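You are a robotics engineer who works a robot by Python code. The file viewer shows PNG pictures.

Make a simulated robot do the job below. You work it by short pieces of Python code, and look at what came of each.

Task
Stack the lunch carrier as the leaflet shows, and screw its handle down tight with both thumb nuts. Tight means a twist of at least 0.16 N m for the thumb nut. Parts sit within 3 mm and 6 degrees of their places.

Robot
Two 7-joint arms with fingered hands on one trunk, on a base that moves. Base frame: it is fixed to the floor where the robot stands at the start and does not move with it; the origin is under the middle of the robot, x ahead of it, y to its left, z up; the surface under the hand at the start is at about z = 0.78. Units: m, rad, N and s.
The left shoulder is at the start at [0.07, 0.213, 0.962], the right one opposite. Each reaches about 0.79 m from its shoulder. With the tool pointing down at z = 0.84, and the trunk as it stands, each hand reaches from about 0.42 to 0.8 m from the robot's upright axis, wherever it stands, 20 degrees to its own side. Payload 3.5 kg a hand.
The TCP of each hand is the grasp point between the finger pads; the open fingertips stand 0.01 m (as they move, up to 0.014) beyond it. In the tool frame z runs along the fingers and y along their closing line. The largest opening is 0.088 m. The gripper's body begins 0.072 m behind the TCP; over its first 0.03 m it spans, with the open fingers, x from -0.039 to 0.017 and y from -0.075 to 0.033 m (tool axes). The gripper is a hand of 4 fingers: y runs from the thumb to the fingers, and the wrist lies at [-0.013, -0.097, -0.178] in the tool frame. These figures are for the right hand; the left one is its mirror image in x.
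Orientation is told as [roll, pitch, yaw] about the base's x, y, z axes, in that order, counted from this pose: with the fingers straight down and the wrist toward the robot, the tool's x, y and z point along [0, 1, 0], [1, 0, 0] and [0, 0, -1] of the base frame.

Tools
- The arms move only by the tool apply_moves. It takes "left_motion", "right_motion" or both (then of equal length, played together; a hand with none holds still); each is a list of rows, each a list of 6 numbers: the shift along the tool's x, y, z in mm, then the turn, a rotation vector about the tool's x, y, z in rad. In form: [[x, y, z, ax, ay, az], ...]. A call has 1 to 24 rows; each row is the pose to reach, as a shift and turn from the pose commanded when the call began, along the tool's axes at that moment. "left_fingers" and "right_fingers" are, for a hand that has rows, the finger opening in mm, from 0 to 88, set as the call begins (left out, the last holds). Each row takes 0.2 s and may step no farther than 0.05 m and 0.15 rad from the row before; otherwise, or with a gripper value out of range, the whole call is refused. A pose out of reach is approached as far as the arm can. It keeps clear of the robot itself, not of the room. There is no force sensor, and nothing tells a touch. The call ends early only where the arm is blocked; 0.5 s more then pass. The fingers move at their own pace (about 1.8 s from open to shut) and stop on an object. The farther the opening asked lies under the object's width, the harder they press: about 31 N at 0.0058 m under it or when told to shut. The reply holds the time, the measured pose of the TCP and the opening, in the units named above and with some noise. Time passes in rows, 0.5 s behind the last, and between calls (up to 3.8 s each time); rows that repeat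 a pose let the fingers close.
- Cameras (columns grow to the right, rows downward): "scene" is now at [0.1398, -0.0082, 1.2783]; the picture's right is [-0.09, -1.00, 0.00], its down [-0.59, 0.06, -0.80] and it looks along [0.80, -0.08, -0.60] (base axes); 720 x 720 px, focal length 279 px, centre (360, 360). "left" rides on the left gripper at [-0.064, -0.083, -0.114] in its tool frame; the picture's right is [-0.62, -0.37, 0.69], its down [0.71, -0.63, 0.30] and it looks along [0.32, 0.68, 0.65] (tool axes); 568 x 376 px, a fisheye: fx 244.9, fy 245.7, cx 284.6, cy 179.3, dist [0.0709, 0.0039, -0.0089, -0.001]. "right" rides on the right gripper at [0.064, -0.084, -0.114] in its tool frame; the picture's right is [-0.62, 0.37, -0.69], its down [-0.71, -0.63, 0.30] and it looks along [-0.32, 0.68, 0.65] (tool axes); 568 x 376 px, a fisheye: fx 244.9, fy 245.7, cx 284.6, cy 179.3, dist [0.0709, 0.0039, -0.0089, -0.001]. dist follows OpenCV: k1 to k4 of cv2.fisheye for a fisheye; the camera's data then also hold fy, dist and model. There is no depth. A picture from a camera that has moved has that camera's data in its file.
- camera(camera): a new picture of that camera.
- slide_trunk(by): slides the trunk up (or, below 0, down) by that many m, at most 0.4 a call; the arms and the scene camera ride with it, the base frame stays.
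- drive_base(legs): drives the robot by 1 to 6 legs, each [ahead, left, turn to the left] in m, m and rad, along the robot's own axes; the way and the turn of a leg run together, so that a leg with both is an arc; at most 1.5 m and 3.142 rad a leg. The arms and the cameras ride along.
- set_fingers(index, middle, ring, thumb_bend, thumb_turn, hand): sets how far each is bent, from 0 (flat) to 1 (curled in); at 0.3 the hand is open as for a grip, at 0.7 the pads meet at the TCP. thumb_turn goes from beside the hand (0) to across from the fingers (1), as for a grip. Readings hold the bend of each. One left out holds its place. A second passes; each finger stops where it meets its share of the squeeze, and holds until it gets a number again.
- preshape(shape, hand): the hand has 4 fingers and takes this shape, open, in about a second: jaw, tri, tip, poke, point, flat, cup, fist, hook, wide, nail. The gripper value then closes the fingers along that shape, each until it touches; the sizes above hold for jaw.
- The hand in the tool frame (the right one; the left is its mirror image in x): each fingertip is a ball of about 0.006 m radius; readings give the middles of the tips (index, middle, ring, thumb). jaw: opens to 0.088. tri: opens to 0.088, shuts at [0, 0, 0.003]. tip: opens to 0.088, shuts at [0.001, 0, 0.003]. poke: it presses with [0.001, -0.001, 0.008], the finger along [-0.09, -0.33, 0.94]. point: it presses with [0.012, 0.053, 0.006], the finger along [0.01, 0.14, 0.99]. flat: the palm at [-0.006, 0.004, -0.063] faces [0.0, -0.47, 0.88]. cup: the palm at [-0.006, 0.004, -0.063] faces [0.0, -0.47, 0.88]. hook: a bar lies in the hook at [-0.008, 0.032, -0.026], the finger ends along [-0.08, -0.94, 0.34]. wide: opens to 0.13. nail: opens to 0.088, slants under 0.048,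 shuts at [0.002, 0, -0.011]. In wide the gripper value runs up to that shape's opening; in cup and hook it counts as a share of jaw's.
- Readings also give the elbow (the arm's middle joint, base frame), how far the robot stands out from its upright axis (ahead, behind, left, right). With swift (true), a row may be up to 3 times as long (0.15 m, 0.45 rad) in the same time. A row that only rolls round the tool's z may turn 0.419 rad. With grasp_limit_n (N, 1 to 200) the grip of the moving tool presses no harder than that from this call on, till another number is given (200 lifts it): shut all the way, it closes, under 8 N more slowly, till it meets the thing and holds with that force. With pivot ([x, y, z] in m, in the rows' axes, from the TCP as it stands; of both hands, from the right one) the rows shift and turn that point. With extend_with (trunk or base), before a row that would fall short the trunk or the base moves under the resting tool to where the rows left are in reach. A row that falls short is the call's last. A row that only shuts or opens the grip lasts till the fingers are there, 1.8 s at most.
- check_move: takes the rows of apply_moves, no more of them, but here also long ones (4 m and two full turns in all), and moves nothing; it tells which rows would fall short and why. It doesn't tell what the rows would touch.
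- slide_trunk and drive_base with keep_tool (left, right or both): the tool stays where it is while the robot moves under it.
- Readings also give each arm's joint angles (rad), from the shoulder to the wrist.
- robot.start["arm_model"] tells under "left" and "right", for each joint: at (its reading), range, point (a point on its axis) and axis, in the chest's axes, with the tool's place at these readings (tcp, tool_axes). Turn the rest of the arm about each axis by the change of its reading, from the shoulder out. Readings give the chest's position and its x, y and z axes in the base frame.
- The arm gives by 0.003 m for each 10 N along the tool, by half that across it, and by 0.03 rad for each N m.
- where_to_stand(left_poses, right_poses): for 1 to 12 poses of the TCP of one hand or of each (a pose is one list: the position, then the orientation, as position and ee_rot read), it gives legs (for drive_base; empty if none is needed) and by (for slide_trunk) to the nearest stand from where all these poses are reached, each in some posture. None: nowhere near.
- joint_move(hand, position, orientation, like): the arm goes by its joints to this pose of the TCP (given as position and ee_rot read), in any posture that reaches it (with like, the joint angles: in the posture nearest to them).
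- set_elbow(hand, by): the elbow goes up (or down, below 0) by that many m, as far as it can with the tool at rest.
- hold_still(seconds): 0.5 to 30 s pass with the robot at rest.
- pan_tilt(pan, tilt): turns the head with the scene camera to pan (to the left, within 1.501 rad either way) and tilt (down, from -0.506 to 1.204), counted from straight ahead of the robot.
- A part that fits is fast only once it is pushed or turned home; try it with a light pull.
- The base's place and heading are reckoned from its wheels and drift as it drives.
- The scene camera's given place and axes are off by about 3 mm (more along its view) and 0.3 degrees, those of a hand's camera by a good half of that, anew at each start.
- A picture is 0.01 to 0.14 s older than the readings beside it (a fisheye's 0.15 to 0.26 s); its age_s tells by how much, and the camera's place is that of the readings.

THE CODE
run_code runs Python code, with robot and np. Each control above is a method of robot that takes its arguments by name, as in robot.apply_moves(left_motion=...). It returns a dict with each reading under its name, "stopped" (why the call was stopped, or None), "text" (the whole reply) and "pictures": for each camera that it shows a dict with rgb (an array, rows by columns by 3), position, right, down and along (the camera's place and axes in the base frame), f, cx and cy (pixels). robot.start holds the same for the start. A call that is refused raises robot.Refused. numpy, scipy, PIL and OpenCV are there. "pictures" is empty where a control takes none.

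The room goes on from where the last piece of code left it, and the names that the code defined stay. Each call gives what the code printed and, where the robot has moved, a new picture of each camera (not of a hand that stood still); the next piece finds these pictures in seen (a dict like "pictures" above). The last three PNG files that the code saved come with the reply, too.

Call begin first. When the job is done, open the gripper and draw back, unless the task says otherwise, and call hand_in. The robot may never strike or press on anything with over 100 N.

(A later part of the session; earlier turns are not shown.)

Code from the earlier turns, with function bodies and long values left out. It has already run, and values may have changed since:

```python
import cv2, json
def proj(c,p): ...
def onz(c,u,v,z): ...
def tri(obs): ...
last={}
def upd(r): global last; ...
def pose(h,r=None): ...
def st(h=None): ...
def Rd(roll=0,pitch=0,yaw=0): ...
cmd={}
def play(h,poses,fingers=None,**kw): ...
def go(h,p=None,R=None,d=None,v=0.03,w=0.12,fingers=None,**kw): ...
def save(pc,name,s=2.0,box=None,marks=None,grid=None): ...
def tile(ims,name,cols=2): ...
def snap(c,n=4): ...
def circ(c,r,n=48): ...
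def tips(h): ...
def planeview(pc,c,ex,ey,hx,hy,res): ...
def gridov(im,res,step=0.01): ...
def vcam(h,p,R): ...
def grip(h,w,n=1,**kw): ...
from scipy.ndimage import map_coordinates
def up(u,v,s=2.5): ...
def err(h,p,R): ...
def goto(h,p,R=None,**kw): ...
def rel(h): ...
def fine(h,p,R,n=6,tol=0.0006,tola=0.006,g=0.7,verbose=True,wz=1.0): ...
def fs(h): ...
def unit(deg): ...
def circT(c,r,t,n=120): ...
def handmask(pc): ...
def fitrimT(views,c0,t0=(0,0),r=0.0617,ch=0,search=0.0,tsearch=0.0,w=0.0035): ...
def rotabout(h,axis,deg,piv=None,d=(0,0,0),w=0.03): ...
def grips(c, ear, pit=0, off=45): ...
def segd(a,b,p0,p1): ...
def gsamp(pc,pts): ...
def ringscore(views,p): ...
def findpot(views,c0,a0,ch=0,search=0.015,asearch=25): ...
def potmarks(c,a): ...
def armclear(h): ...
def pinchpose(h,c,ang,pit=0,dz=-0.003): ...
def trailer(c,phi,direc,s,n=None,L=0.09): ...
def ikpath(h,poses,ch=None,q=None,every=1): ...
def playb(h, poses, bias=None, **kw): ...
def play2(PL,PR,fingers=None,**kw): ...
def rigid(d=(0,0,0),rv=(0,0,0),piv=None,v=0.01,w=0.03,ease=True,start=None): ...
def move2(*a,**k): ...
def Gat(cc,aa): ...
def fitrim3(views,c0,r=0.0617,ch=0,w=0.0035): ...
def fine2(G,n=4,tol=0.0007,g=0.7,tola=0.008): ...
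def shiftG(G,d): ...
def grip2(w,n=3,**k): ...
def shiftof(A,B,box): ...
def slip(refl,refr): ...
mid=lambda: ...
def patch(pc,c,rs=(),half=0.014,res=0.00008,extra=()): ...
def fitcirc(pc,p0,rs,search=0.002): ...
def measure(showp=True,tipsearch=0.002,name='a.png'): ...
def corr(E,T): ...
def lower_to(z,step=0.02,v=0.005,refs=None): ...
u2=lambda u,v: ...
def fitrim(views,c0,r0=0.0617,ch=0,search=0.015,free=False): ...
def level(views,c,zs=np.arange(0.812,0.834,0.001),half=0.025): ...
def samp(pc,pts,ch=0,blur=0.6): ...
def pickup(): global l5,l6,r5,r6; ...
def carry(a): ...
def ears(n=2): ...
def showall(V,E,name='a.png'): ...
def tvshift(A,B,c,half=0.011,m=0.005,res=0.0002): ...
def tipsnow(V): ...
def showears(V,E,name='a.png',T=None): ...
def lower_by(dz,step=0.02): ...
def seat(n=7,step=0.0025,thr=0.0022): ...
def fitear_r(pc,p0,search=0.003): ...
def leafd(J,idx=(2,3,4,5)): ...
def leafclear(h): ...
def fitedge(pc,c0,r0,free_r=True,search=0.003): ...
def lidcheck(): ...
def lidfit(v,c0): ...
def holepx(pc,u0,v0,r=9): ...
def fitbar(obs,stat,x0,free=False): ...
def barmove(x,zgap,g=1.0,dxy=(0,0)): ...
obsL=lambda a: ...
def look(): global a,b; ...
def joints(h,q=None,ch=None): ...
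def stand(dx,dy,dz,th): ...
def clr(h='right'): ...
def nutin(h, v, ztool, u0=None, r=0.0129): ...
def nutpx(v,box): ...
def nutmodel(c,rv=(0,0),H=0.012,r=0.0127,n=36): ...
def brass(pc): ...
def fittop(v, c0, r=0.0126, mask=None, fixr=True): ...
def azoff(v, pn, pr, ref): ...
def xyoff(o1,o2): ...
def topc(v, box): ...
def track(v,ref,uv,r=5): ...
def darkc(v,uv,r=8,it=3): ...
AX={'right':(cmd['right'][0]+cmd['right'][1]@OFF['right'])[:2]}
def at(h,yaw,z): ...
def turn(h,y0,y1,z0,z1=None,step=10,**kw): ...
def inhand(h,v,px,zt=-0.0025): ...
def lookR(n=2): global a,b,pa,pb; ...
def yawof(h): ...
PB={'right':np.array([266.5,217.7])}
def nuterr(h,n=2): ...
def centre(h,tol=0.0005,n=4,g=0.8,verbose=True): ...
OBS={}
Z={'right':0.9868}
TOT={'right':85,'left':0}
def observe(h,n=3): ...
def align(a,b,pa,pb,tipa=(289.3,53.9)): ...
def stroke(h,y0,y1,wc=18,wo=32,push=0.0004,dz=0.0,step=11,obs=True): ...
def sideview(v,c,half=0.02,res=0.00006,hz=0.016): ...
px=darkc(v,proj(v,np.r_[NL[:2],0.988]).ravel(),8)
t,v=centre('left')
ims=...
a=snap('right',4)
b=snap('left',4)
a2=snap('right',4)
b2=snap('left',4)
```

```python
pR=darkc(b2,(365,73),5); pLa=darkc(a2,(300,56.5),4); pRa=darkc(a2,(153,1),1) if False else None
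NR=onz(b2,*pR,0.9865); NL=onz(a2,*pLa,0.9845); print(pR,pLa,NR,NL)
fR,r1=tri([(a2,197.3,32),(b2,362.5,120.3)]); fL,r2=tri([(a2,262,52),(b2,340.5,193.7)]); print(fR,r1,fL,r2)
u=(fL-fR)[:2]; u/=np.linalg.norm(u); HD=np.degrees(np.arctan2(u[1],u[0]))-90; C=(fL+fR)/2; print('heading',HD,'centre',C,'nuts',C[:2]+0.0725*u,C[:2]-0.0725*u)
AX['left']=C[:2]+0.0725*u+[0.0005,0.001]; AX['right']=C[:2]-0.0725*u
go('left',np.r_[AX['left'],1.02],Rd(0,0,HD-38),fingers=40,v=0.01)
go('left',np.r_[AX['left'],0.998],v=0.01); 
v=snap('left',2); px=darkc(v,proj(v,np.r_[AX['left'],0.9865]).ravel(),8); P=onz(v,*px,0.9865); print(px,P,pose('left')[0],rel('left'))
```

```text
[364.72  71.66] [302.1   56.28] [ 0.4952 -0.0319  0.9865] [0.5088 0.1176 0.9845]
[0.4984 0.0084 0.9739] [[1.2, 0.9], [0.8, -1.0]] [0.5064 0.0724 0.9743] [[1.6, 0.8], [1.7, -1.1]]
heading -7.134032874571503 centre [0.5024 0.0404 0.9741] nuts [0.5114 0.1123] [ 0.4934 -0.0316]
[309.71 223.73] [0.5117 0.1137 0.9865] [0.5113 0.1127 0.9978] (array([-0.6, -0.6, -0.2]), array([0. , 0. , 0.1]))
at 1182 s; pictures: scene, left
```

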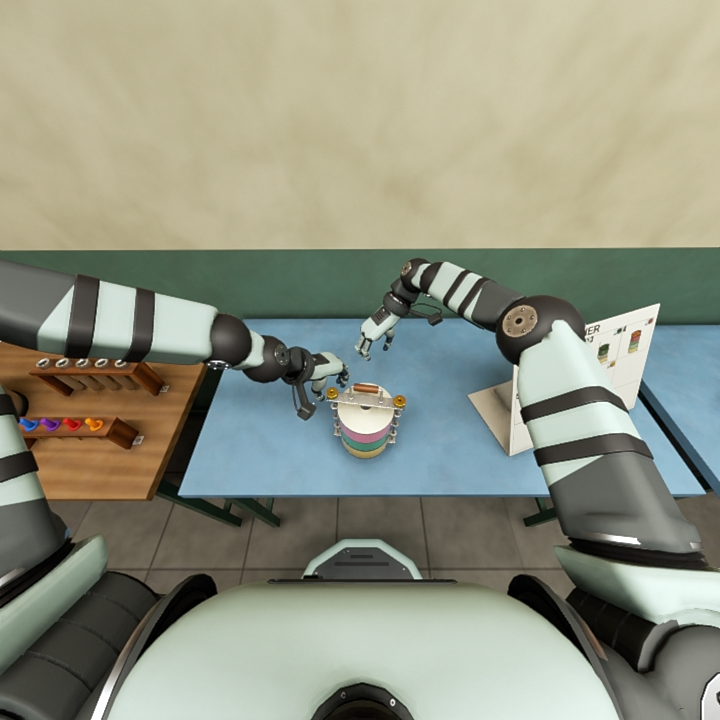

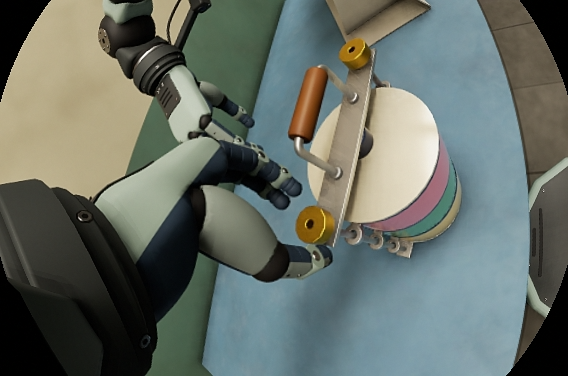

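```python
Z['left']=0.9828
go('left',np.r_[AX['left'],Z['left']],v=0.008); PB['left']=np.array([296,218.3]); t,v=centre('left',tol=0.0008,g=0.7); AX['left']=t
go('right',(0.64,-0.04,1.0),Rd(0,0,112),v=0.02)
go('right',(0.61,-0.10,1.08),Rd(0,0,75)); clr()
go('right',(0.52,-0.10,1.07),Rd(0,0,HD+38)); clr()
go('right',np.r_[AX['right']+[0.001,0],1.04],v=0.015)
go('right',np.r_[AX['right']+[0.001,0],0.999],v=0.012)
v=snap('right',2); px=darkc(v,proj(v,np.r_[AX['right'],0.987]).ravel(),8); P=onz(v,*px,0.9875); print(px,P,pose('right')[0],rel('right'))
st()
```

```text
yaw -45.1 it 3 e [-1.7 -1.8] cmd* [513.3 114.3] read [515.1 113.5 982.7] px [298.76 218.6 ]
tcp [ 0.608 -0.101  1.08 ] elbow [ 0.343 -0.309  1.365] leaf 0.199 handle 0.26 chest z 1.202
tcp [ 0.521 -0.101  1.068] elbow [ 0.277 -0.346  1.393] leaf 0.235 handle 0.226 chest z 1.203
[256.6  222.09] [ 0.4878 -0.0294  0.9875] [ 0.4934 -0.0326  0.9991] (array([-1. , -1. ,  0.1]), array([ 0.26,  0.02, -0.04]))
left [0.5141 0.1128 0.9809] rpy deg [  0.     0.   -45.03] w 0.0382 q [2.311, 0.429, 0.621, 2.164, 0.278, 0.178, -0.822]
right [ 0.4934 -0.0326  0.9991] rpy deg [ 0.23 -0.11 30.83] w 0.0403 q [2.381, 0.473, 0.721, 2.33, 0.531, 0.323, -0.463]
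t 1193.6 stopped None chest [0.07   0.0483 1.2027]
at 1194 s; pictures: scene, right, left
```

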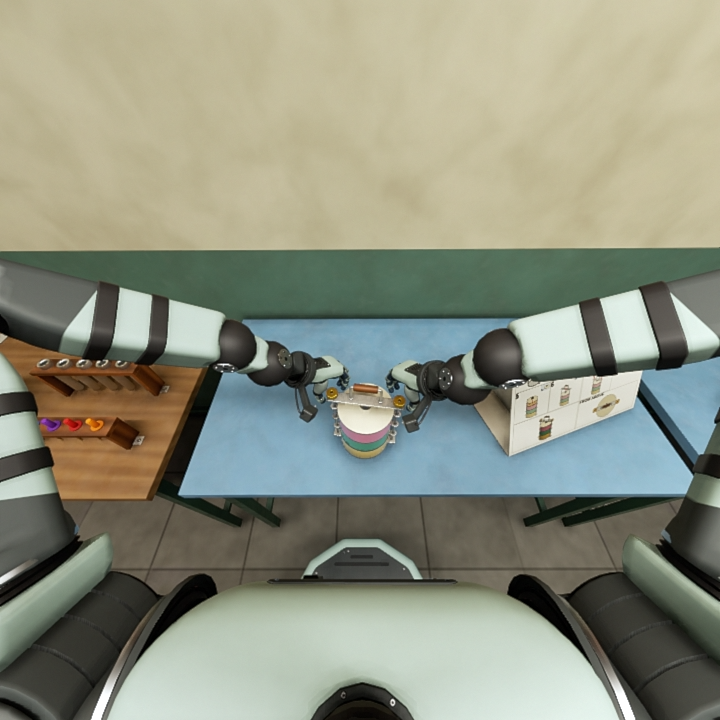

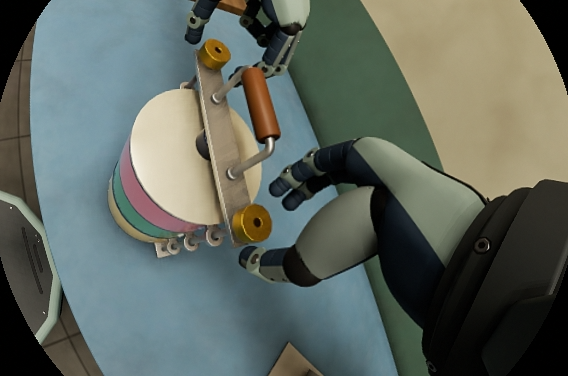

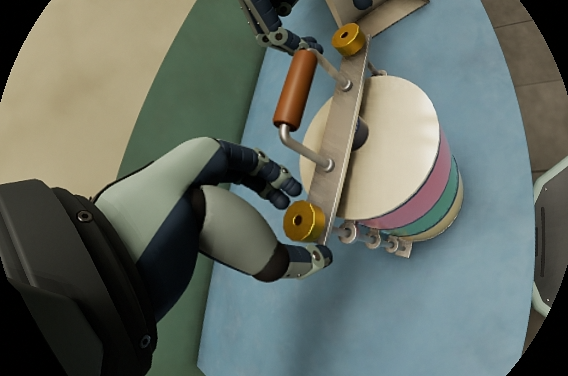

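```python
AX['right']=np.array([0.4915,-0.0300]); Z['right']=0.9838
go('right',np.r_[AX['right'],0.997],v=0.008); go('right',np.r_[AX['right'],Z['right']],v=0.008)
PB['right']=np.array([274.5,221.0]); t,v=centre('right',tol=0.0008,g=0.7); AX['right']=t
def phase(h,v,px,show=False):
    # angle (deg, mod 30, counter-clockwise from above) of the nut's corners in the hand's frame
    vv=vcam(h,np.zeros(3),Rd(0,0,0)); vv=dict(vv); vv['rgb']=v['rgb']
    zt=0.005; c=onz(vv,px[0],px[1],zt); d=(c-np.array(vv['position']))[:2]; az=np.arctan2(d[1],d[0])
    g=cv2.GaussianBlur(v['rgb'].astype(np.float32),(0,0),0.5); B=(g[...,0]+g[...,1])/2-g[...,2]
    rr=np.arange(0.0098,0.0156,0.0001); TH=[];RR=[];G=[]
    for k,(a0,zz) in enumerate(((az,zt),(az+np.pi,zt-0.0113))):
        for th in a0+np.radians(np.arange(-84,85,2.0)):
            pts=np.c_[c[0]+rr*np.cos(th),c[1]+rr*np.sin(th),0*rr+zz]; uv=proj(vv,pts)
            s=map_coordinates(B,[uv[:,1],uv[:,0]],order=3,prefilter=False)
            lo=s[-8:].mean(); 
            if s[:8].min()<25 or lo>14: continue
            gr=np.clip(-np.gradient(s),0,None)**2
            if gr.sum()<1e-6: continue
            TH.append(th); RR.append((gr*rr).sum()/gr.sum()); G.append(k)
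    TH,RR,G=map(np.array,(TH,RR,G))
    def poly(th,ph): return 0.0126/np.cos((th-ph)%(np.pi/6)-np.pi/12)-0.0127
    A=np.hstack([np.c_[np.ones(len(TH)),np.cos(TH),np.sin(TH),np.cos(2*TH),np.sin(2*TH)]*(G==k)[:,None] for k in (0,1)]+[np.c_[np.cos(12*TH),np.sin(12*TH)]])
    w=np.ones(len(TH)); reg=np.diag([1e-3,.05,.05,.3,.3]*2+[0,0])
    for _ in range(4):
        x=np.linalg.solve((A*w[:,None]).T@A+reg**2,(A*w[:,None]).T@(RR-0.0128)); r=RR-0.0128-A@x; w=1/(1+(r/0.00012)**2)
    ph=np.degrees(np.arctan2(x[-1],x[-2]))/12%30; amp=np.hypot(x[-1],x[-2])*1000
    return round(ph,1),round(amp,3),len(TH),round(float(np.median(abs(r)))*1000,3)
for y in (31,24,17,10,3,-4,-11):
    turn('right',yawof('right'),y,Z['right']); e,v=nuterr('right',3); ph=phase('right',v,PB['right']); print(y,ph,'world',round((ph[0]+y)%30,1),(e*1000).round(1))
J=joints('right'); print(np.linalg.norm(v['position']-snap('left',1)['position']))
```

```text
yaw 30.9 it 3 e [0.8 0.1] cmd* [494.5 -29. ] read [494.  -30.4 983. ] px [274.11 220.09]
31 (np.float64(16.0), np.float64(0.125), 129, 0.04) world 17.0 [0.8 0.1]
24 (np.float64(23.6), np.float64(0.093), 127, 0.036) world 17.6 [-0.6 -2.1]
17 (np.float64(29.9), np.float64(0.135), 129, 0.027) world 16.9 [-1.9 -0.6]
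10 (np.float64(5.7), np.float64(0.101), 130, 0.027) world 15.7 [-0.5 -0.5]
3 (np.float64(13.7), np.float64(0.104), 124, 0.045) world 16.7 [-2.2  0.6]
-4 (np.float64(19.7), np.float64(0.114), 119, 0.046) world 15.7 [-3.   0.4]
-11 (np.float64(25.4), np.float64(0.117), 125, 0.061) world 14.4 [-2.5  1.8]
0.08146828121745907
at 1202 s; pictures: scene, right
```

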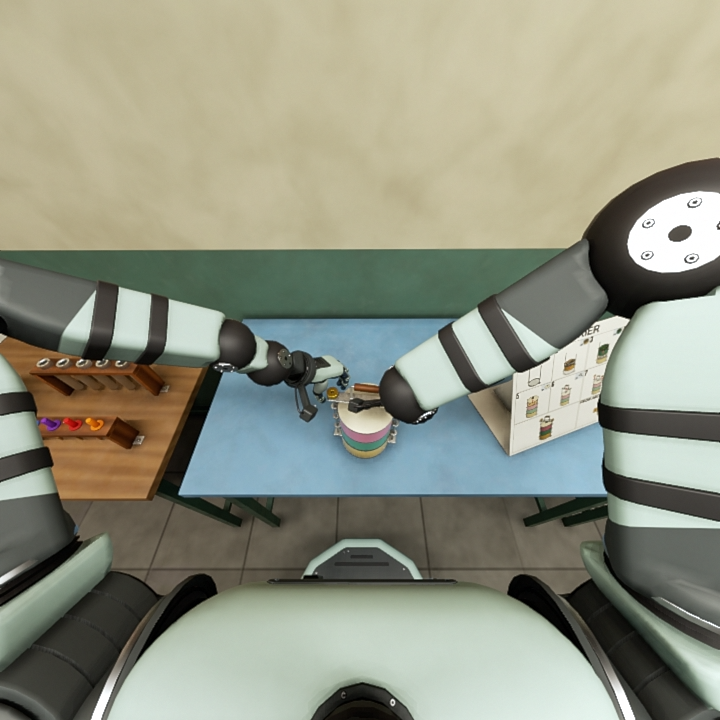

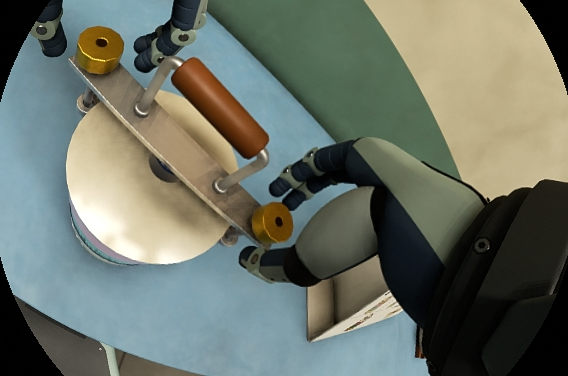

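```python
AX['right']=np.array([0.4945,-0.0306])
def sf(h,i=None,m=None,t=None,tt=None):
    kw={k:float(x) for k,x in (('index',i),('middle',m),('thumb_bend',t),('thumb_turn',tt)) if x is not None}
    return upd(robot.set_fingers(hand=h,**kw))
def nst(h,n=2,tag=''):
    e,v=nuterr(h,n); ph=phase(h,v,PB[h]); y=yawof(h); r=rel(h); T=(np.array(last[h+'_fingertips'])*1000).round(1)
    print(tag,h[0],'yaw %.1f'%y,'e',(e*1000).round(1),'ph %.1f world %.1f (a%.2f n%d)'%(ph[0],(ph[0]+y)%30,ph[1],ph[2]),'lag %.2f'%r[1][2],'rel',r[0],'w',last[h+'_width'],last[h+'_bend'],'x',T[[0,1,3],0].tolist())
    return e,ph[0],r[1][2],v
t,v=centre('left',tol=0.0009,g=0.6); 
grip('left',28,3); nst('left')
sf('left',0.60,0.60,0.60); nst('left')
sf('left',0.62,0.62,0.62); e,ph,lag,v=nst('left')
nst('right'); save(v,'a.png',6,box=(250,170,350,270))
```

```text
yaw -45.1 it 3 e [-0.2  0.4] cmd* [513.7 115.3] read [512.8 114.5 979.9] px [295.85 217.57]
 l yaw -45.1 e [-0.3  1.6] ph 8.2 world 23.1 (a0.13 n109) lag 0.10 rel [-0.8 -1.3 -2.9] w 0.0277 [0.57, 0.57, 0.95, 0.57, 1.0] x [-7.1, 7.2, -0.9]
 l yaw -45.1 e [-0.7  0.2] ph 9.1 world 24.0 (a0.12 n105) lag 0.21 rel [-0.  -1.6 -0.5] w 0.0203 [0.6, 0.6, 0.95, 0.6, 1.0] x [-5.7, 9.7, -0.4]
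 l yaw -45.1 e [-1.   1.3] ph 9.0 world 23.9 (a0.10 n105) lag 0.04 rel [-0.1 -0.4 -0.7] w 0.0192 [0.58, 0.62, 0.95, 0.62, 1.0] x [-4.1, 9.3, 0.3]
 r yaw -11.0 e [-1.9  1.4] ph 26.7 world 15.7 (a0.16 n118) lag -0.06 rel [-1.7 -1.  -1.6] w 0.0403 [0.52, 0.52, 0.95, 0.51, 1.0] x [6.8, -6.0, -0.3]
at 1208 s; pictures: scene, left, a.png
```

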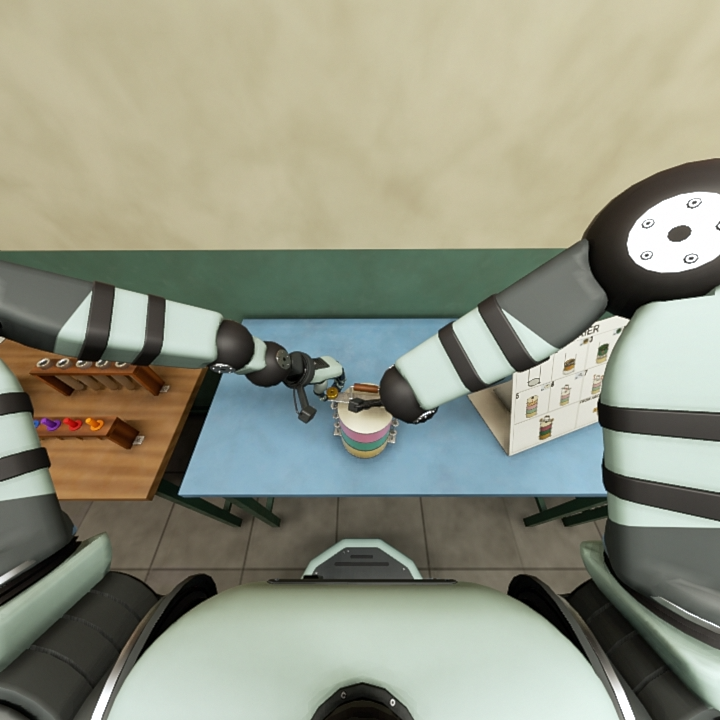

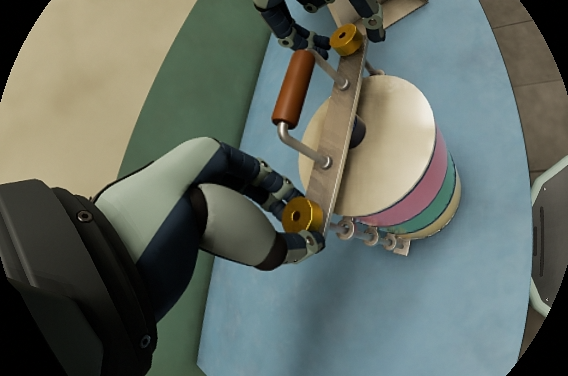

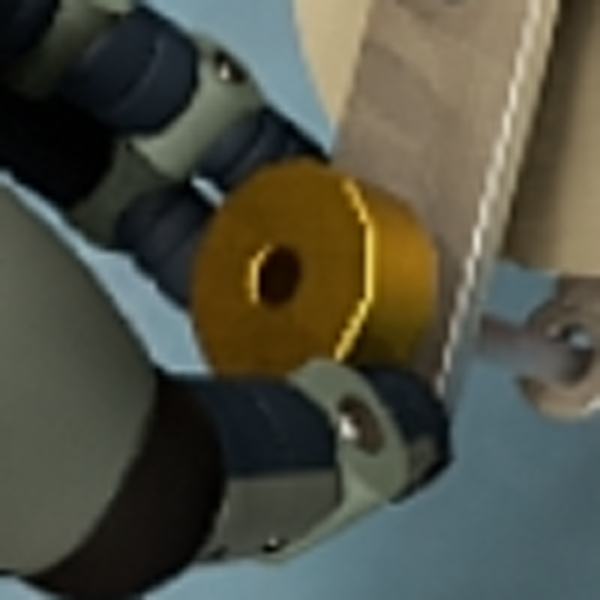

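```python
def wrap30(x): return (x+15)%30-15
LAG={'right':[],'left':[]}
def regrip(h,y0,wo=32):
    grip(h,wo,3); turn(h,yawof(h),y0,Z[h],step=15)
    es=[]
    for i in range(3):
        e,v=nuterr(h); 
        if np.linalg.norm(e)>0.007: raise RuntimeError('nut far off %s'%e)
        if np.linalg.norm(e)<0.0011: break
        AX[h]=AX[h]+0.5*cmd[h][1][:2,:2]@e; play(h,[at(h,y0,Z[h])])
def runstroke(h,y0,y1,step=15,wc=18):
    regrip(h,y0); grip(h,wc,4)
    e0,ph0,lag,v=nst(h,2,'start'); y=y0; thx0=last[h+'_fingertips'][3][0]
    while y>y1+0.1:
        yn=max(y1,y-step); turn(h,y,yn,Z[h],Z[h]-(y-yn)/360e3,step=8); Z[h]-=(y-yn)/360e3; TOT[h]+=y-yn; y=yn
        e,ph,lag,v=nst(h,2,'%5d'%TOT[h]); LAG[h].append((y,lag))
        if abs(wrap30(ph-ph0))>5 or np.linalg.norm(e-e0)>0.003 or abs(last[h+'_fingertips'][3][0]-thx0)>0.003:
            print('resists'); return True,v
    return False,v
for k in range(10):
    hit,v=runstroke('right',31,-14)
    if hit: break
nst('left'); save(v,'a.png',6,box=(225,170,325,270))
```

```text
start r yaw 31.0 e [-0.1  1.5] ph 15.0 world 16.0 (a0.10 n103) lag -0.17 rel [-2.5 -1.2 -0.5] w 0.0212 [0.61, 0.62, 1.0, 0.6, 1.0] x [8.4, -7.1, 0.6]
 1120 r yaw 16.0 e [-0.5  1.5] ph 17.9 world 3.9 (a0.12 n101) lag 0.16 rel [-3.6 -0.4 -1.5] w 0.0206 [0.62, 0.62, 1.0, 0.6, 1.0] x [8.2, -7.1, 0.5]
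 1135 r yaw 1.0 e [-1.  1.] ph 20.3 world 21.3 (a0.13 n100) lag -0.08 rel [-3.4 -0.3 -1.8] w 0.0209 [0.62, 0.62, 1.0, 0.6, 1.0] x [8.2, -7.1, -0.1]
resists
 l yaw -45.1 e [-0.8  0.8] ph 9.3 world 24.2 (a0.10 n103) lag 0.04 rel [-0.4 -0.2 -0.8] w 0.0188 [0.58, 0.62, 0.95, 0.61, 1.0] x [-2.7, 10.6, 0.1]
at 1214 s; pictures: scene, right, a.png
```

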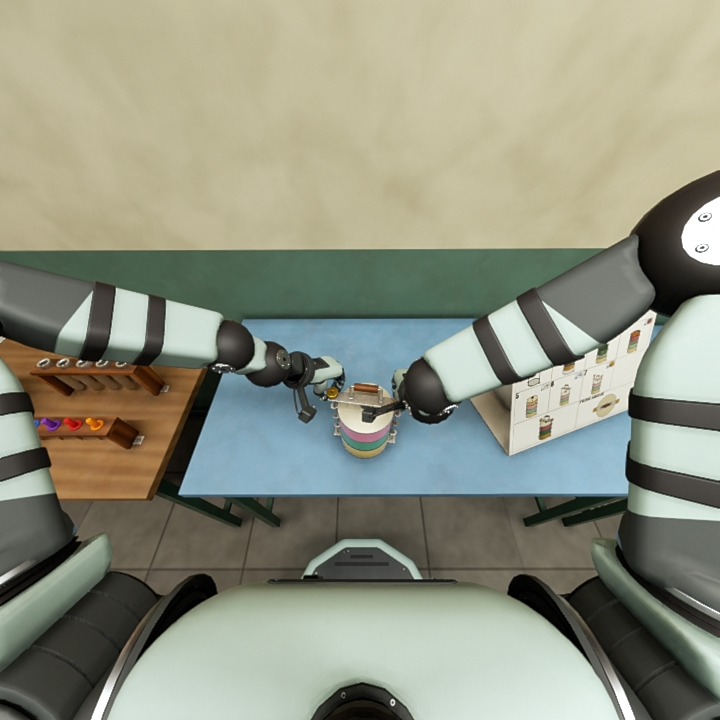

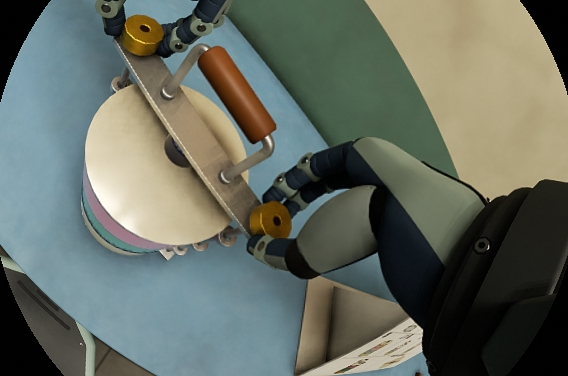

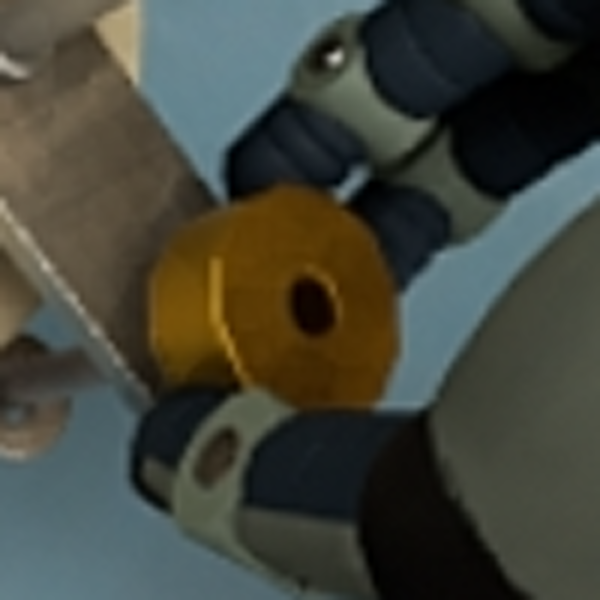

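```python
def runstroke(h,y0,y1,step=15,wc=18):
    regrip(h,y0); grip(h,wc,4)
    e0,ph0,lag,v=nst(h,2,'start'); y=y0; thx0=last[h+'_fingertips'][3][0]; sl=0
    while y>y1+0.1:
        yn=max(y1,y-step); turn(h,y,yn,Z[h],Z[h]-(y-yn)/360e3,step=8); Z[h]-=(y-yn)/360e3; TOT[h]+=y-yn; y=yn
        e,ph,lag,v=nst(h,2,'%5d'%TOT[h]); LAG[h].append((y,lag)); d=wrap30(ph-ph0); ph0=ph; sl+=d
        if abs(d)>7.5 or abs(sl)>13 or np.linalg.norm(e-e0)>0.0035 or abs(last[h+'_fingertips'][3][0]-thx0)>0.003:
            print('resists'); return True,v
    return False,v
for k in range(10):
    hit,v=runstroke('right',31,-14)
    if hit: break
nst('left'); save(v,'a.png',6,box=(225,170,325,270))
```

```text
start r yaw 31.0 e [-1.3  0.5] ph 19.4 world 20.4 (a0.08 n100) lag 0.05 rel [-2.7  0.8 -1.4] w 0.0198 [0.61, 0.61, 1.0, 0.6, 1.0] x [7.9, -7.7, 0.1]
 1150 r yaw 16.0 e [-1.9  0.5] ph 21.7 world 7.7 (a0.10 n99) lag 0.10 rel [-1.9  0.3 -1.4] w 0.0191 [0.62, 0.62, 1.0, 0.6, 1.0] x [7.4, -6.9, -0.6]
 1165 r yaw 1.0 e [-2.   0.2] ph 23.4 world 24.4 (a0.10 n102) lag 0.03 rel [-1.9  0.4 -1.4] w 0.0191 [0.62, 0.61, 1.0, 0.6, 1.0] x [7.4, -7.3, -0.9]
 1180 r yaw -14.0 e [-2.   0.5] ph 23.9 world 9.9 (a0.13 n103) lag -0.04 rel [-1.7  0.2 -1.5] w 0.0191 [0.62, 0.62, 1.0, 0.6, 1.0] x [7.4, -7.1, 0.0]
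start r yaw 31.0 e [-0.3  0.8] ph 7.9 world 8.9 (a0.09 n103) lag 0.17 rel [-1.2 -1.  -0.4] w 0.0205 [0.62, 0.63, 1.0, 0.6, 1.0] x [6.8, -7.7, 0.1]
 1195 r yaw 16.0 e [-1.4  0.8] ph 13.5 world 29.5 (a0.10 n103) lag 0.10 rel [ 0.2 -0.4 -0.1] w 0.0205 [0.62, 0.62, 1.0, 0.6, 1.0] x [6.8, -6.8, -1.3]
 1210 r yaw 1.0 e [-1.1  0.8] ph 13.3 world 14.3 (a0.11 n99) lag -0.08 rel [ 0.3 -0.6 -0.2] w 0.0205 [0.62, 0.62, 1.0, 0.6, 1.0] x [6.8, -7.9, -0.9]
 1225 r yaw -14.0 e [-1.6  1.1] ph 12.7 world 28.7 (a0.12 n100) lag -0.09 rel [ 0.3 -0.4 -0.2] w 0.0205 [0.62, 0.62, 1.0, 0.6, 1.0] x [6.8, -7.9, -0.9]
start r yaw 31.0 e [-1.1  0.9] ph 26.2 world 27.2 (a0.13 n101) lag -0.00 rel [-0.5 -1.7 -0.5] w 0.0219 [0.62, 0.62, 1.0, 0.59, 1.0] x [6.8, -7.1, -0.5]
 1240 r yaw 16.0 e [-1.5  1. ] ph 0.3 world 16.3 (a0.11 n101) lag -0.07 rel [-0.7 -1.3 -0.4] w 0.0215 [0.62, 0.62, 1.0, 0.6, 1.0] x [6.8, -6.9, -0.6]
 1255 r yaw 1.0 e [-1.4  0.9] ph 29.3 world 0.3 (a0.11 n101) lag -0.31 rel [-0.5 -1.3 -0.2] w 0.021 [0.62, 0.62, 1.0, 0.6, 1.0] x [6.8, -6.9, -0.6]
 1270 r yaw -14.0 e [-1.4  1. ] ph 0.1 world 16.1 (a0.13 n100) lag 0.02 rel [-0.4 -1.4 -0. ] w 0.0209 [0.62, 0.62, 1.0, 0.6, 1.0] x [6.8, -6.9, 0.1]
start r yaw 31.0 e [-0.2  0.2] ph 9.0 world 10.0 (a0.09 n100) lag 0.11 rel [-1.5 -2.1 -0. ] w 0.0208 [0.62, 0.62, 1.0, 0.6, 1.0] x [8.0, -6.7, -0.2]
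 1285 r yaw 16.0 e [-1.3 -0. ] ph 10.6 world 26.6 (a0.08 n96) lag 0.04 rel [-1.6  0.1 -1. ] w 0.019 [0.62, 0.62, 1.0, 0.61, 1.0] x [8.5, -7.5, -0.6]
 1300 r yaw 1.0 e [-1.1  0.2] ph 11.4 world 12.4 (a0.10 n96) lag -0.03 rel [-1.5 -0.3 -1. ] w 0.0199 [0.62, 0.61, 1.0, 0.61, 1.0] x [7.4, -8.3, 0.5]
 1315 r yaw -14.0 e [-0.9  0.3] ph 8.8 world 24.8 (a0.12 n94) lag -0.15 rel [-1.3 -0.  -0.7] w 0.0187 [0.61, 0.61, 1.0, 0.61, 1.0] x [7.3, -8.3, 0.5]
start r yaw 31.0 e [-0.5  0.3] ph 26.6 world 27.6 (a0.12 n102) lag -0.18 rel [-0.3 -1.3 -0.5] w 0.0203 [0.61, 0.62, 1.0, 0.6, 1.0] x [5.9, -8.4, 0.2]
 1330 r yaw 16.0 e [-0.7  0.2] ph 0.2 world 16.2 (a0.14 n99) lag -0.07 rel [-0.4 -0.9 -0.3] w 0.0191 [0.61, 0.61, 1.0, 0.61, 1.0] x [6.8, -8.3, -1.6]
 1345 r yaw 1.0 e [-0.8  0.5] ph 0.2 world 1.2 (a0.13 n99) lag -0.03 rel [-0.3 -1.2 -0.8] w 0.0211 [0.62, 0.62, 1.0, 0.6, 1.0] x [8.3, -7.8, 0.6]
 1360 r yaw -14.0 e [-1.   0.6] ph 0.9 world 16.9 (a0.15 n100) lag -0.15 rel [-0.4 -1.1 -0.4] w 0.0194 [0.61, 0.62, 1.0, 0.61, 1.0] x [8.3, -6.9, 0.6]
start r yaw 31.0 e [-1.1  0.9] ph 15.6 world 16.6 (a0.10 n105) lag 0.05 rel [-0.8 -0.3 -0.9] w 0.0218 [0.62, 0.62, 1.0, 0.6, 1.0] x [7.4, -6.7, 0.2]
 1375 r yaw 16.0 e [-1.3  0.8] ph 17.5 world 3.5 (a0.10 n104) lag -0.19 rel [-0.8  0.1 -0.6] w 0.0206 [0.62, 0.62, 1.0, 0.6, 1.0] x [8.1, -8.0, -0.8]
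 1390 r yaw 1.0 e [-1.6  0.8] ph 15.9 world 16.9 (a0.09 n97) lag -0.14 rel [-2.  -0.5 -1.3] w 0.0198 [0.62, 0.62, 1.0, 0.6, 1.0] x [7.7, -8.0, -0.8]
 1405 r yaw -14.0 e [-1.8  0.8] ph 15.8 world 1.8 (a0.08 n97) lag -0.21 rel [-2.  -0.2 -1.2] w 0.0198 [0.62, 0.62, 1.0, 0.61, 1.0] x [7.7, -7.6, -0.8]
start r yaw 31.0 e [-0.9  0.2] ph 0.4 world 1.4 (a0.14 n101) lag -0.06 rel [-2.2 -1.  -0.9] w 0.0202 [0.62, 0.62, 1.0, 0.6, 1.0] x [7.7, -7.6, -0.5]
 1420 r yaw 16.0 e [-1.2 -0.1] ph 1.3 world 17.3 (a0.16 n98) lag -0.01 rel [-1.9 -0.5 -0.7] w 0.0198 [0.62, 0.62, 1.0, 0.6, 1.0] x [8.1, -8.5, -0.5]
 1435 r yaw 1.0 e [-1.2 -0.3] ph 2.2 world 3.2 (a0.13 n98) lag -0.03 rel [-0.6 -0.5  0.6] w 0.0195 [0.62, 0.61, 1.0, 0.6, 1.0] x [8.1, -7.8, -0.5]
 1450 r yaw -14.0 e [-1.3  0.1] ph 2.4 world 18.4 (a0.14 n98) lag -0.09 rel [-0.3 -0.4  0.8] w 0.0195 [0.62, 0.61, 1.0, 0.6, 1.0] x [8.1, -7.2, -0.5]
start r yaw 31.0 e [-0.3  0.4] ph 19.3 world 20.3 (a0.10 n106) lag -0.06 rel [ 0.3 -1.1 -0. ] w 0.0211 [0.62, 0.62, 1.0, 0.6, 1.0] x [7.6, -6.5, -0.3]
 1465 r yaw 16.0 e [-0.4  0.4] ph 19.4 world 5.4 (a0.10 n102) lag 0.04 rel [-1.  -1.  -0.6] w 0.0211 [0.62, 0.62, 1.0, 0.6, 1.0] x [7.6, -6.5, -0.3]
 1480 r yaw 1.0 e [-1.   0.4] ph 24.4 world 25.4 (a0.11 n104) lag 0.32 rel [-0.9 -1.   0. ] w 0.0208 [0.62, 0.62, 1.0, 0.6, 1.0] x [7.6, -8.7, -2.3]
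 1495 r yaw -14.0 e [-1.9  0.2] ph 4.5 world 20.5 (a0.14 n105) lag 0.25 rel [-0.6 -0.6  0.5] w 0.0192 [0.62, 0.62, 1.0, 0.61, 1.0] x [7.6, -8.7, -2.3]
resists
 l yaw -45.1 e [-1.1  1.1] ph 8.3 world 23.2 (a0.10 n102) lag 0.04 rel [ 0.3 -0.8 -0.2] w 0.0188 [0.58, 0.62, 0.95, 0.61, 1.0] x [-2.9, 10.6, 0.1]
at 1273 s; pictures: scene, right, a.png
```

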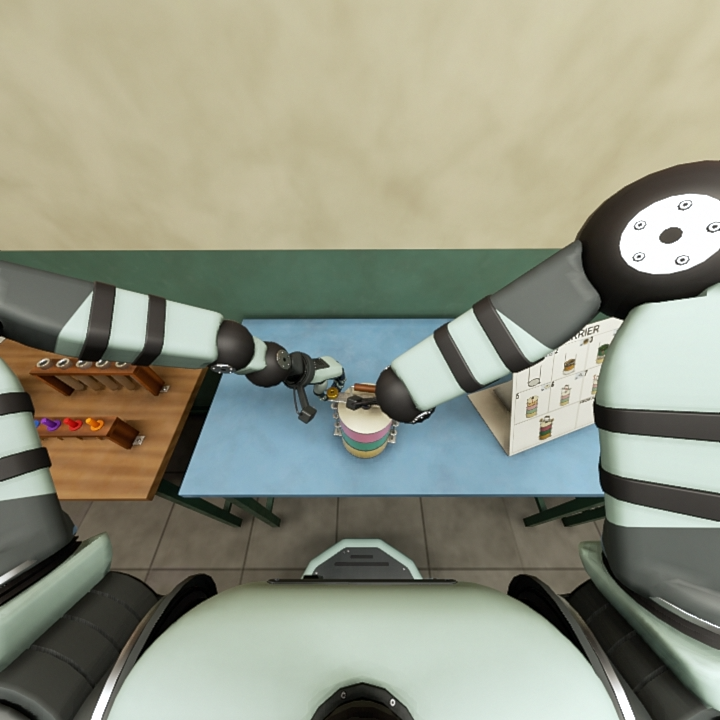

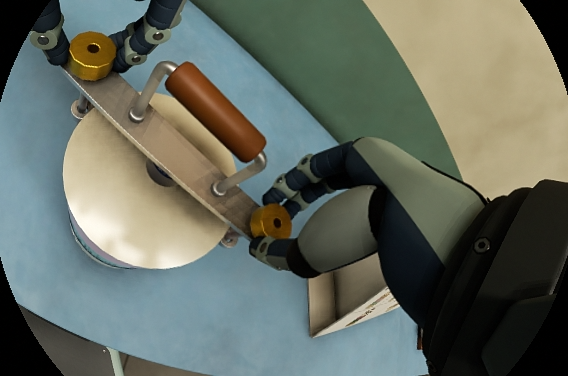

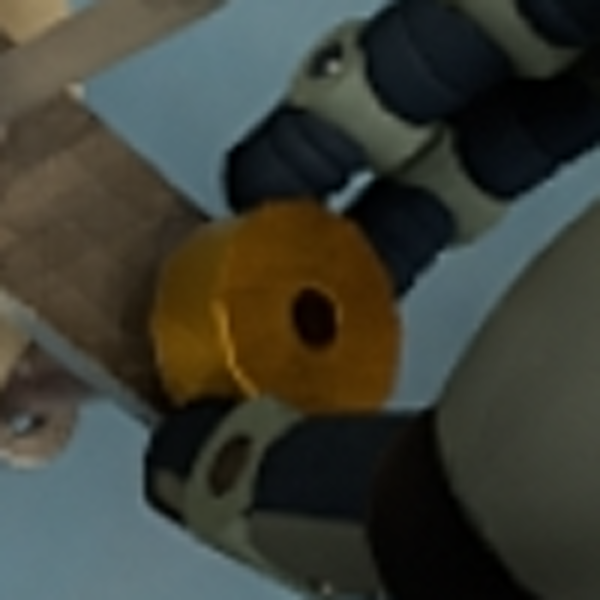

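```python
free=np.array([l for y,l in LAG['right'][:-2]]); print('free lag',free.mean().round(3),free.std().round(3),len(free))
def tighten(h,y0,n,wc,lim,step=3,maxlag=0.8,maxth=0.0055,maxe=0.004):
    regrip(h,y0); nst(h,2,'open ')
    grip(h,wc,5,grasp_limit_n=lim)
    e0,ph0,lag,v=nst(h,2,'shut '); y=y0; thx0=last[h+'_fingertips'][3][0]; rec=[]; ims=[v]
    for k in range(n):
        turn(h,y,y-step,Z[h],step=step); y-=step
        e,ph,lag,v=nst(h,2,'%4d '%(y0-y)); rec.append((y,ph,lag)); ims.append(v)
        if np.mean([r[2] for r in rec[-3:]])>maxlag and len(rec)>=3: print('enough twist'); break
        if np.linalg.norm(e-e0)>maxe or abs(last[h+'_fingertips'][3][0]-thx0)>maxth: print('grip gives'); break
    return rec,ims
rec,ims=tighten('right',20,9,15,22)
nst('left'); tile([save(v,None,3.3,box=(225,170,325,270)) for v in ims],'a.png',4)
```

```text
free lag -0.053 0.105 24
open  r yaw 20.0 e [-0.1  0.3] ph 1.4 world 21.4 (a0.15 n131) lag -0.01 rel [-0.4 -1.  -0. ] w 0.0322 [0.56, 0.56, 0.95, 0.56, 1.0] x [6.9, -7.7, 0.5]
shut  r yaw 20.0 e [-0.4  0.5] ph 1.5 world 21.5 (a0.15 n96) lag -0.06 rel [-0.5 -1.3 -0.1] w 0.018 [0.62, 0.62, 1.0, 0.61, 1.0] x [8.3, -8.1, 0.1]
   3  r yaw 17.0 e [-0.8  0.2] ph 2.4 world 19.4 (a0.16 n95) lag -0.04 rel [-0.6 -0.9  0.1] w 0.0178 [0.62, 0.62, 1.0, 0.61, 1.0] x [8.3, -8.0, -1.0]
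   6  r yaw 14.0 e [-1.4  0.5] ph 4.9 world 18.9 (a0.15 n96) lag 0.04 rel [-0.6 -0.9  0.1] w 0.0183 [0.62, 0.62, 1.0, 0.61, 1.0] x [6.7, -7.6, -0.1]
   9  r yaw 11.0 e [-0.9  0.2] ph 7.1 world 18.1 (a0.16 n98) lag 0.12 rel [-0.5 -1.   0.1] w 0.0184 [0.62, 0.62, 1.0, 0.61, 1.0] x [7.9, -7.4, -0.1]
  12  r yaw 8.0 e [-1.8  0.6] ph 11.1 world 19.1 (a0.09 n99) lag 0.31 rel [-1.  -0.6 -0.6] w 0.0178 [0.63, 0.62, 1.0, 0.61, 1.0] x [6.6, -8.6, -2.2]
  15  r yaw 5.0 e [-1.5  0.3] ph 9.5 world 14.5 (a0.10 n96) lag 0.39 rel [-0.9 -0.7 -0.5] w 0.0178 [0.63, 0.62, 1.0, 0.61, 1.0] x [6.6, -8.6, -2.2]
  18  r yaw 2.0 e [-1.5  0.3] ph 12.4 world 14.4 (a0.10 n97) lag 0.12 rel [-0.7 -0.7 -0.4] w 0.0177 [0.63, 0.62, 1.0, 0.61, 1.0] x [6.6, -8.6, -2.2]
  21  r yaw -1.0 e [-0.9  0.4] ph 14.6 world 13.6 (a0.06 n96) lag 0.48 rel [-0.9 -1.  -0.6] w 0.018 [0.63, 0.62, 1.0, 0.61, 1.0] x [6.6, -8.6, -2.2]
  24  r yaw -4.0 e [-0.6  0.4] ph 15.9 world 11.9 (a0.08 n97) lag 0.33 rel [-0.7 -1.2 -0.6] w 0.0174 [0.63, 0.62, 1.0, 0.61, 1.0] x [6.6, -7.0, -2.2]
  27  r yaw -7.0 e [-0.6  0.3] ph 17.6 world 10.6 (a0.09 n96) lag 0.35 rel [-0.8 -1.5 -0.6] w 0.0181 [0.63, 0.62, 1.0, 0.61, 1.0] x [6.6, -6.0, -1.4]
 l yaw -45.1 e [-1.2  1.4] ph 8.6 world 23.5 (a0.10 n91) lag 0.04 rel [ 0.3 -0.6 -0.1] w 0.0188 [0.58, 0.62, 0.95, 0.61, 1.0] x [-2.9, 10.6, 0.1]
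at 1284 s; pictures: scene, right, a.png
```

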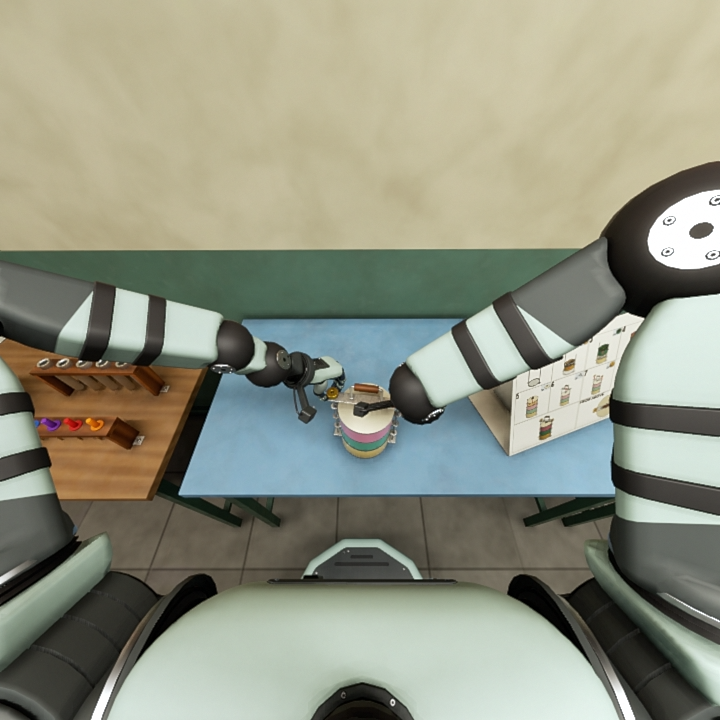

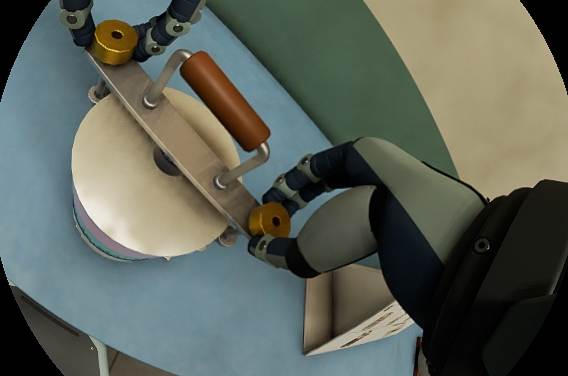

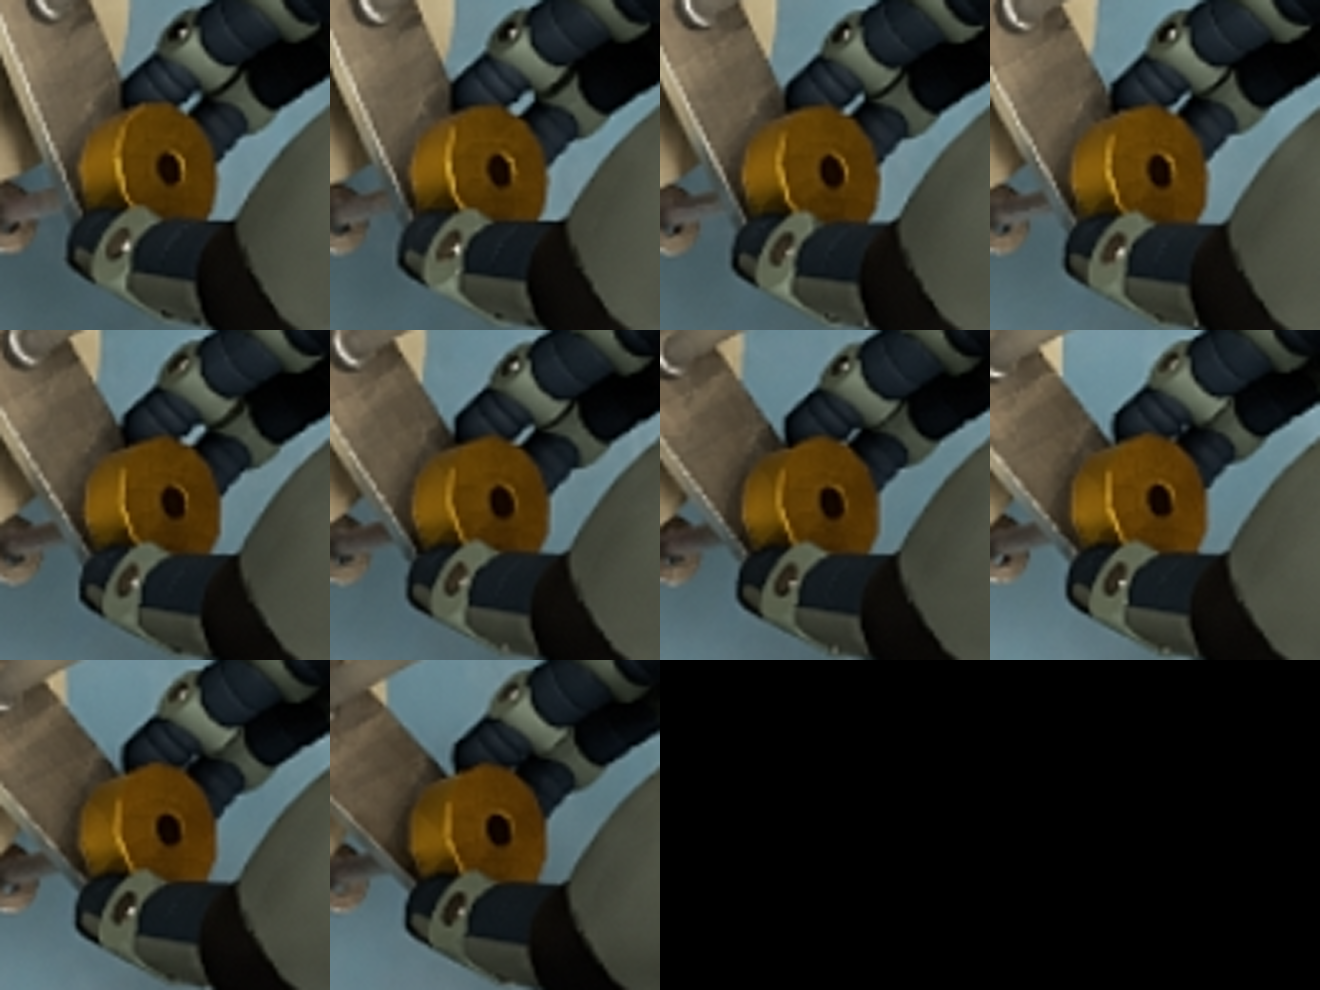

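```python
rec,ims=tighten('right',20,9,12,31)
nst('left'); tile([save(v,None,3.3,box=(225,170,325,270)) for v in ims],'a.png',4)
```

```text
open  r yaw 20.0 e [0.9 0.2] ph 22.2 world 12.2 (a0.09 n127) lag -0.00 rel [-0.5 -1.3 -0.7] w 0.033 [0.55, 0.56, 0.95, 0.55, 1.0] x [7.5, -6.7, -0.4]
shut  r yaw 20.0 e [0.1 0.3] ph 22.6 world 12.6 (a0.08 n95) lag -0.00 rel [-0.7 -1.5 -0. ] w 0.0167 [0.62, 0.63, 1.0, 0.61, 1.0] x [8.0, -7.9, -0.2]
   3  r yaw 17.0 e [-0.3  0.2] ph 25.0 world 12.0 (a0.14 n98) lag 0.02 rel [-0.9 -1.2 -0. ] w 0.017 [0.62, 0.62, 1.0, 0.61, 1.0] x [8.4, -7.8, -0.2]
   6  r yaw 14.0 e [-0.4  0.1] ph 27.9 world 11.9 (a0.14 n99) lag -0.02 rel [-0.6 -1.2 -0. ] w 0.0167 [0.63, 0.63, 1.0, 0.61, 1.0] x [8.4, -8.2, -1.5]
   9  r yaw 11.0 e [-0.6  0.2] ph 0.9 world 11.9 (a0.15 n101) lag 0.23 rel [-0.5 -1.3 -0.2] w 0.0156 [0.63, 0.63, 1.0, 0.61, 1.0] x [8.4, -6.7, -1.5]
  12  r yaw 8.0 e [-0.3  0.4] ph 1.0 world 9.0 (a0.13 n103) lag 0.48 rel [-0.8 -1.1 -0.1] w 0.0161 [0.63, 0.63, 1.0, 0.61, 1.0] x [8.4, -8.2, -3.5]
  15  r yaw 5.0 e [-1.1  0.5] ph 5.2 world 10.2 (a0.16 n104) lag 0.27 rel [-2.2 -0.8  0.1] w 0.016 [0.63, 0.62, 1.0, 0.61, 1.0] x [8.4, -6.5, -3.5]
  18  r yaw 2.0 e [-0.9  0.3] ph 6.3 world 8.3 (a0.12 n103) lag 0.75 rel [-2.3 -0.9  0.1] w 0.016 [0.63, 0.62, 1.0, 0.61, 1.0] x [8.4, -6.5, -3.5]
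  21  r yaw -1.0 e [-0.6  0.3] ph 6.1 world 5.1 (a0.16 n101) lag 0.66 rel [-2.2  0.2  1.3] w 0.016 [0.63, 0.62, 1.0, 0.61, 1.0] x [8.4, -6.5, 2.2]
Traceback (most recent call last):
  File "code179", line 1, in <module>
    rec,ims=tighten('right',20,9,12,31)
            ~~~~~~~^^^^^^^^^^^^^^^^^^^^
  File "code178", line 8, in tighten
    e,ph,lag,v=nst(h,2,'%4d '%(y0-y)); rec.append((y,ph,lag)); ims.append(v)
               ~~~^^^^^^^^^^^^^^^^^^^
  File "code175", line 6, in nst
    e,v=nuterr(h,n); ph=phase(h,v,PB[h]); y=yawof(h); r=rel(h); T=(np.array(last[h+'_fingertips'])*1000).round(1)
                        ~~~~~^^^^^^^^^^^
  File "code174", line 24, in phase
    x=np.linalg.solve((A*w[:,None]).T@A+reg**2,(A*w[:,None]).T@(RR-0.0128)); r=RR-0.0128-A@x; w=1/(1+(r/0.00012)**2)
numpy.linalg.LinAlgError: Singular matrix
at 1295 s; pictures: scene, right, left
```

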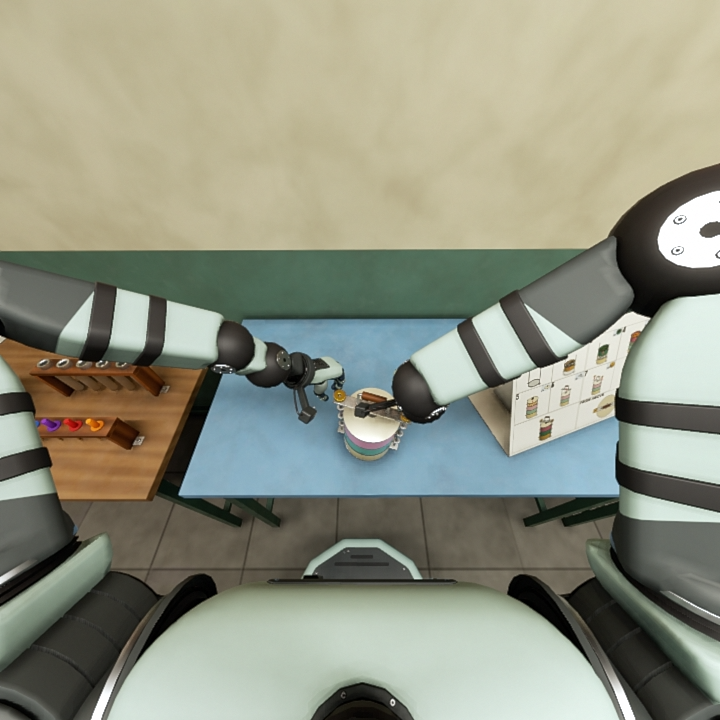

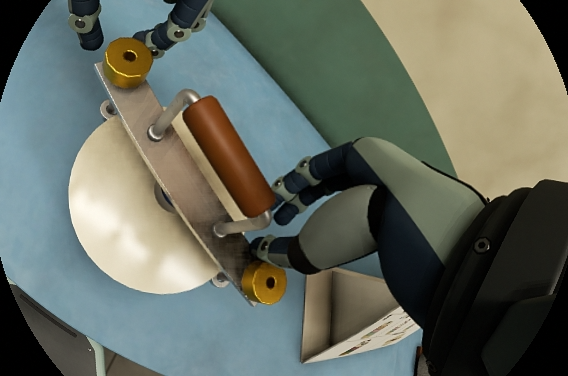

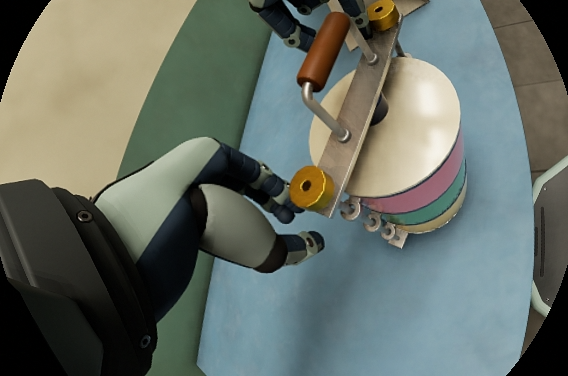

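```python
st(); fs('right'); fs('left')
a=snap('left',4); b=snap('right',4); s=snap('scene',4)
save(a,'a.png',4,box=(250,0,500,260),grid=20); save(b,'b.png',3.5,box=(50,10,340,320),grid=20); save(s,'c.png',8,box=(300,350,440,480),grid=10)
```

```text
left [0.5146 0.1131 0.9827] rpy deg [ -0.17  -0.23 -45.15] w 0.0203 q [2.314, 0.435, 0.621, 2.175, 0.272, 0.185, -0.824]
right [ 0.4968 -0.0272  0.9855] rpy deg [ 0.17 -0.52 -4.24] w 0.009 q [2.368, 0.066, 0.815, 2.3, 0.929, 0.33, 0.56]
t 1293.7 stopped None chest [0.0729 0.0492 1.2037]
w 0.009 [0.65, 0.64, 0.96, 0.67, 0.97] [[7.3, 10.2, 2.9], [-8.0, 12.3, 4.2], [-21.3, -5.9, -48.4], [7.9, -1.3, -1.6]] z [ 0.4968 -0.0272  0.9855] (array([3.1, 1.4, 2.8]), array([ 0.13, -0.53, -0.24]))
w 0.0203 [0.57, 0.62, 0.95, 0.6, 1.0] [[-3.6, 19.3, 5.3], [9.9, 13.1, 4.1], [21.1, -5.8, -45.6], [0.3, -15.9, 2.0]] z [0.5146 0.1131 0.9827] (array([ 1. , -2.7, -0.1]), array([-0.28, -0.04, -0.02]))
at 1295 s; pictures: a.png, b.png, c.png
```

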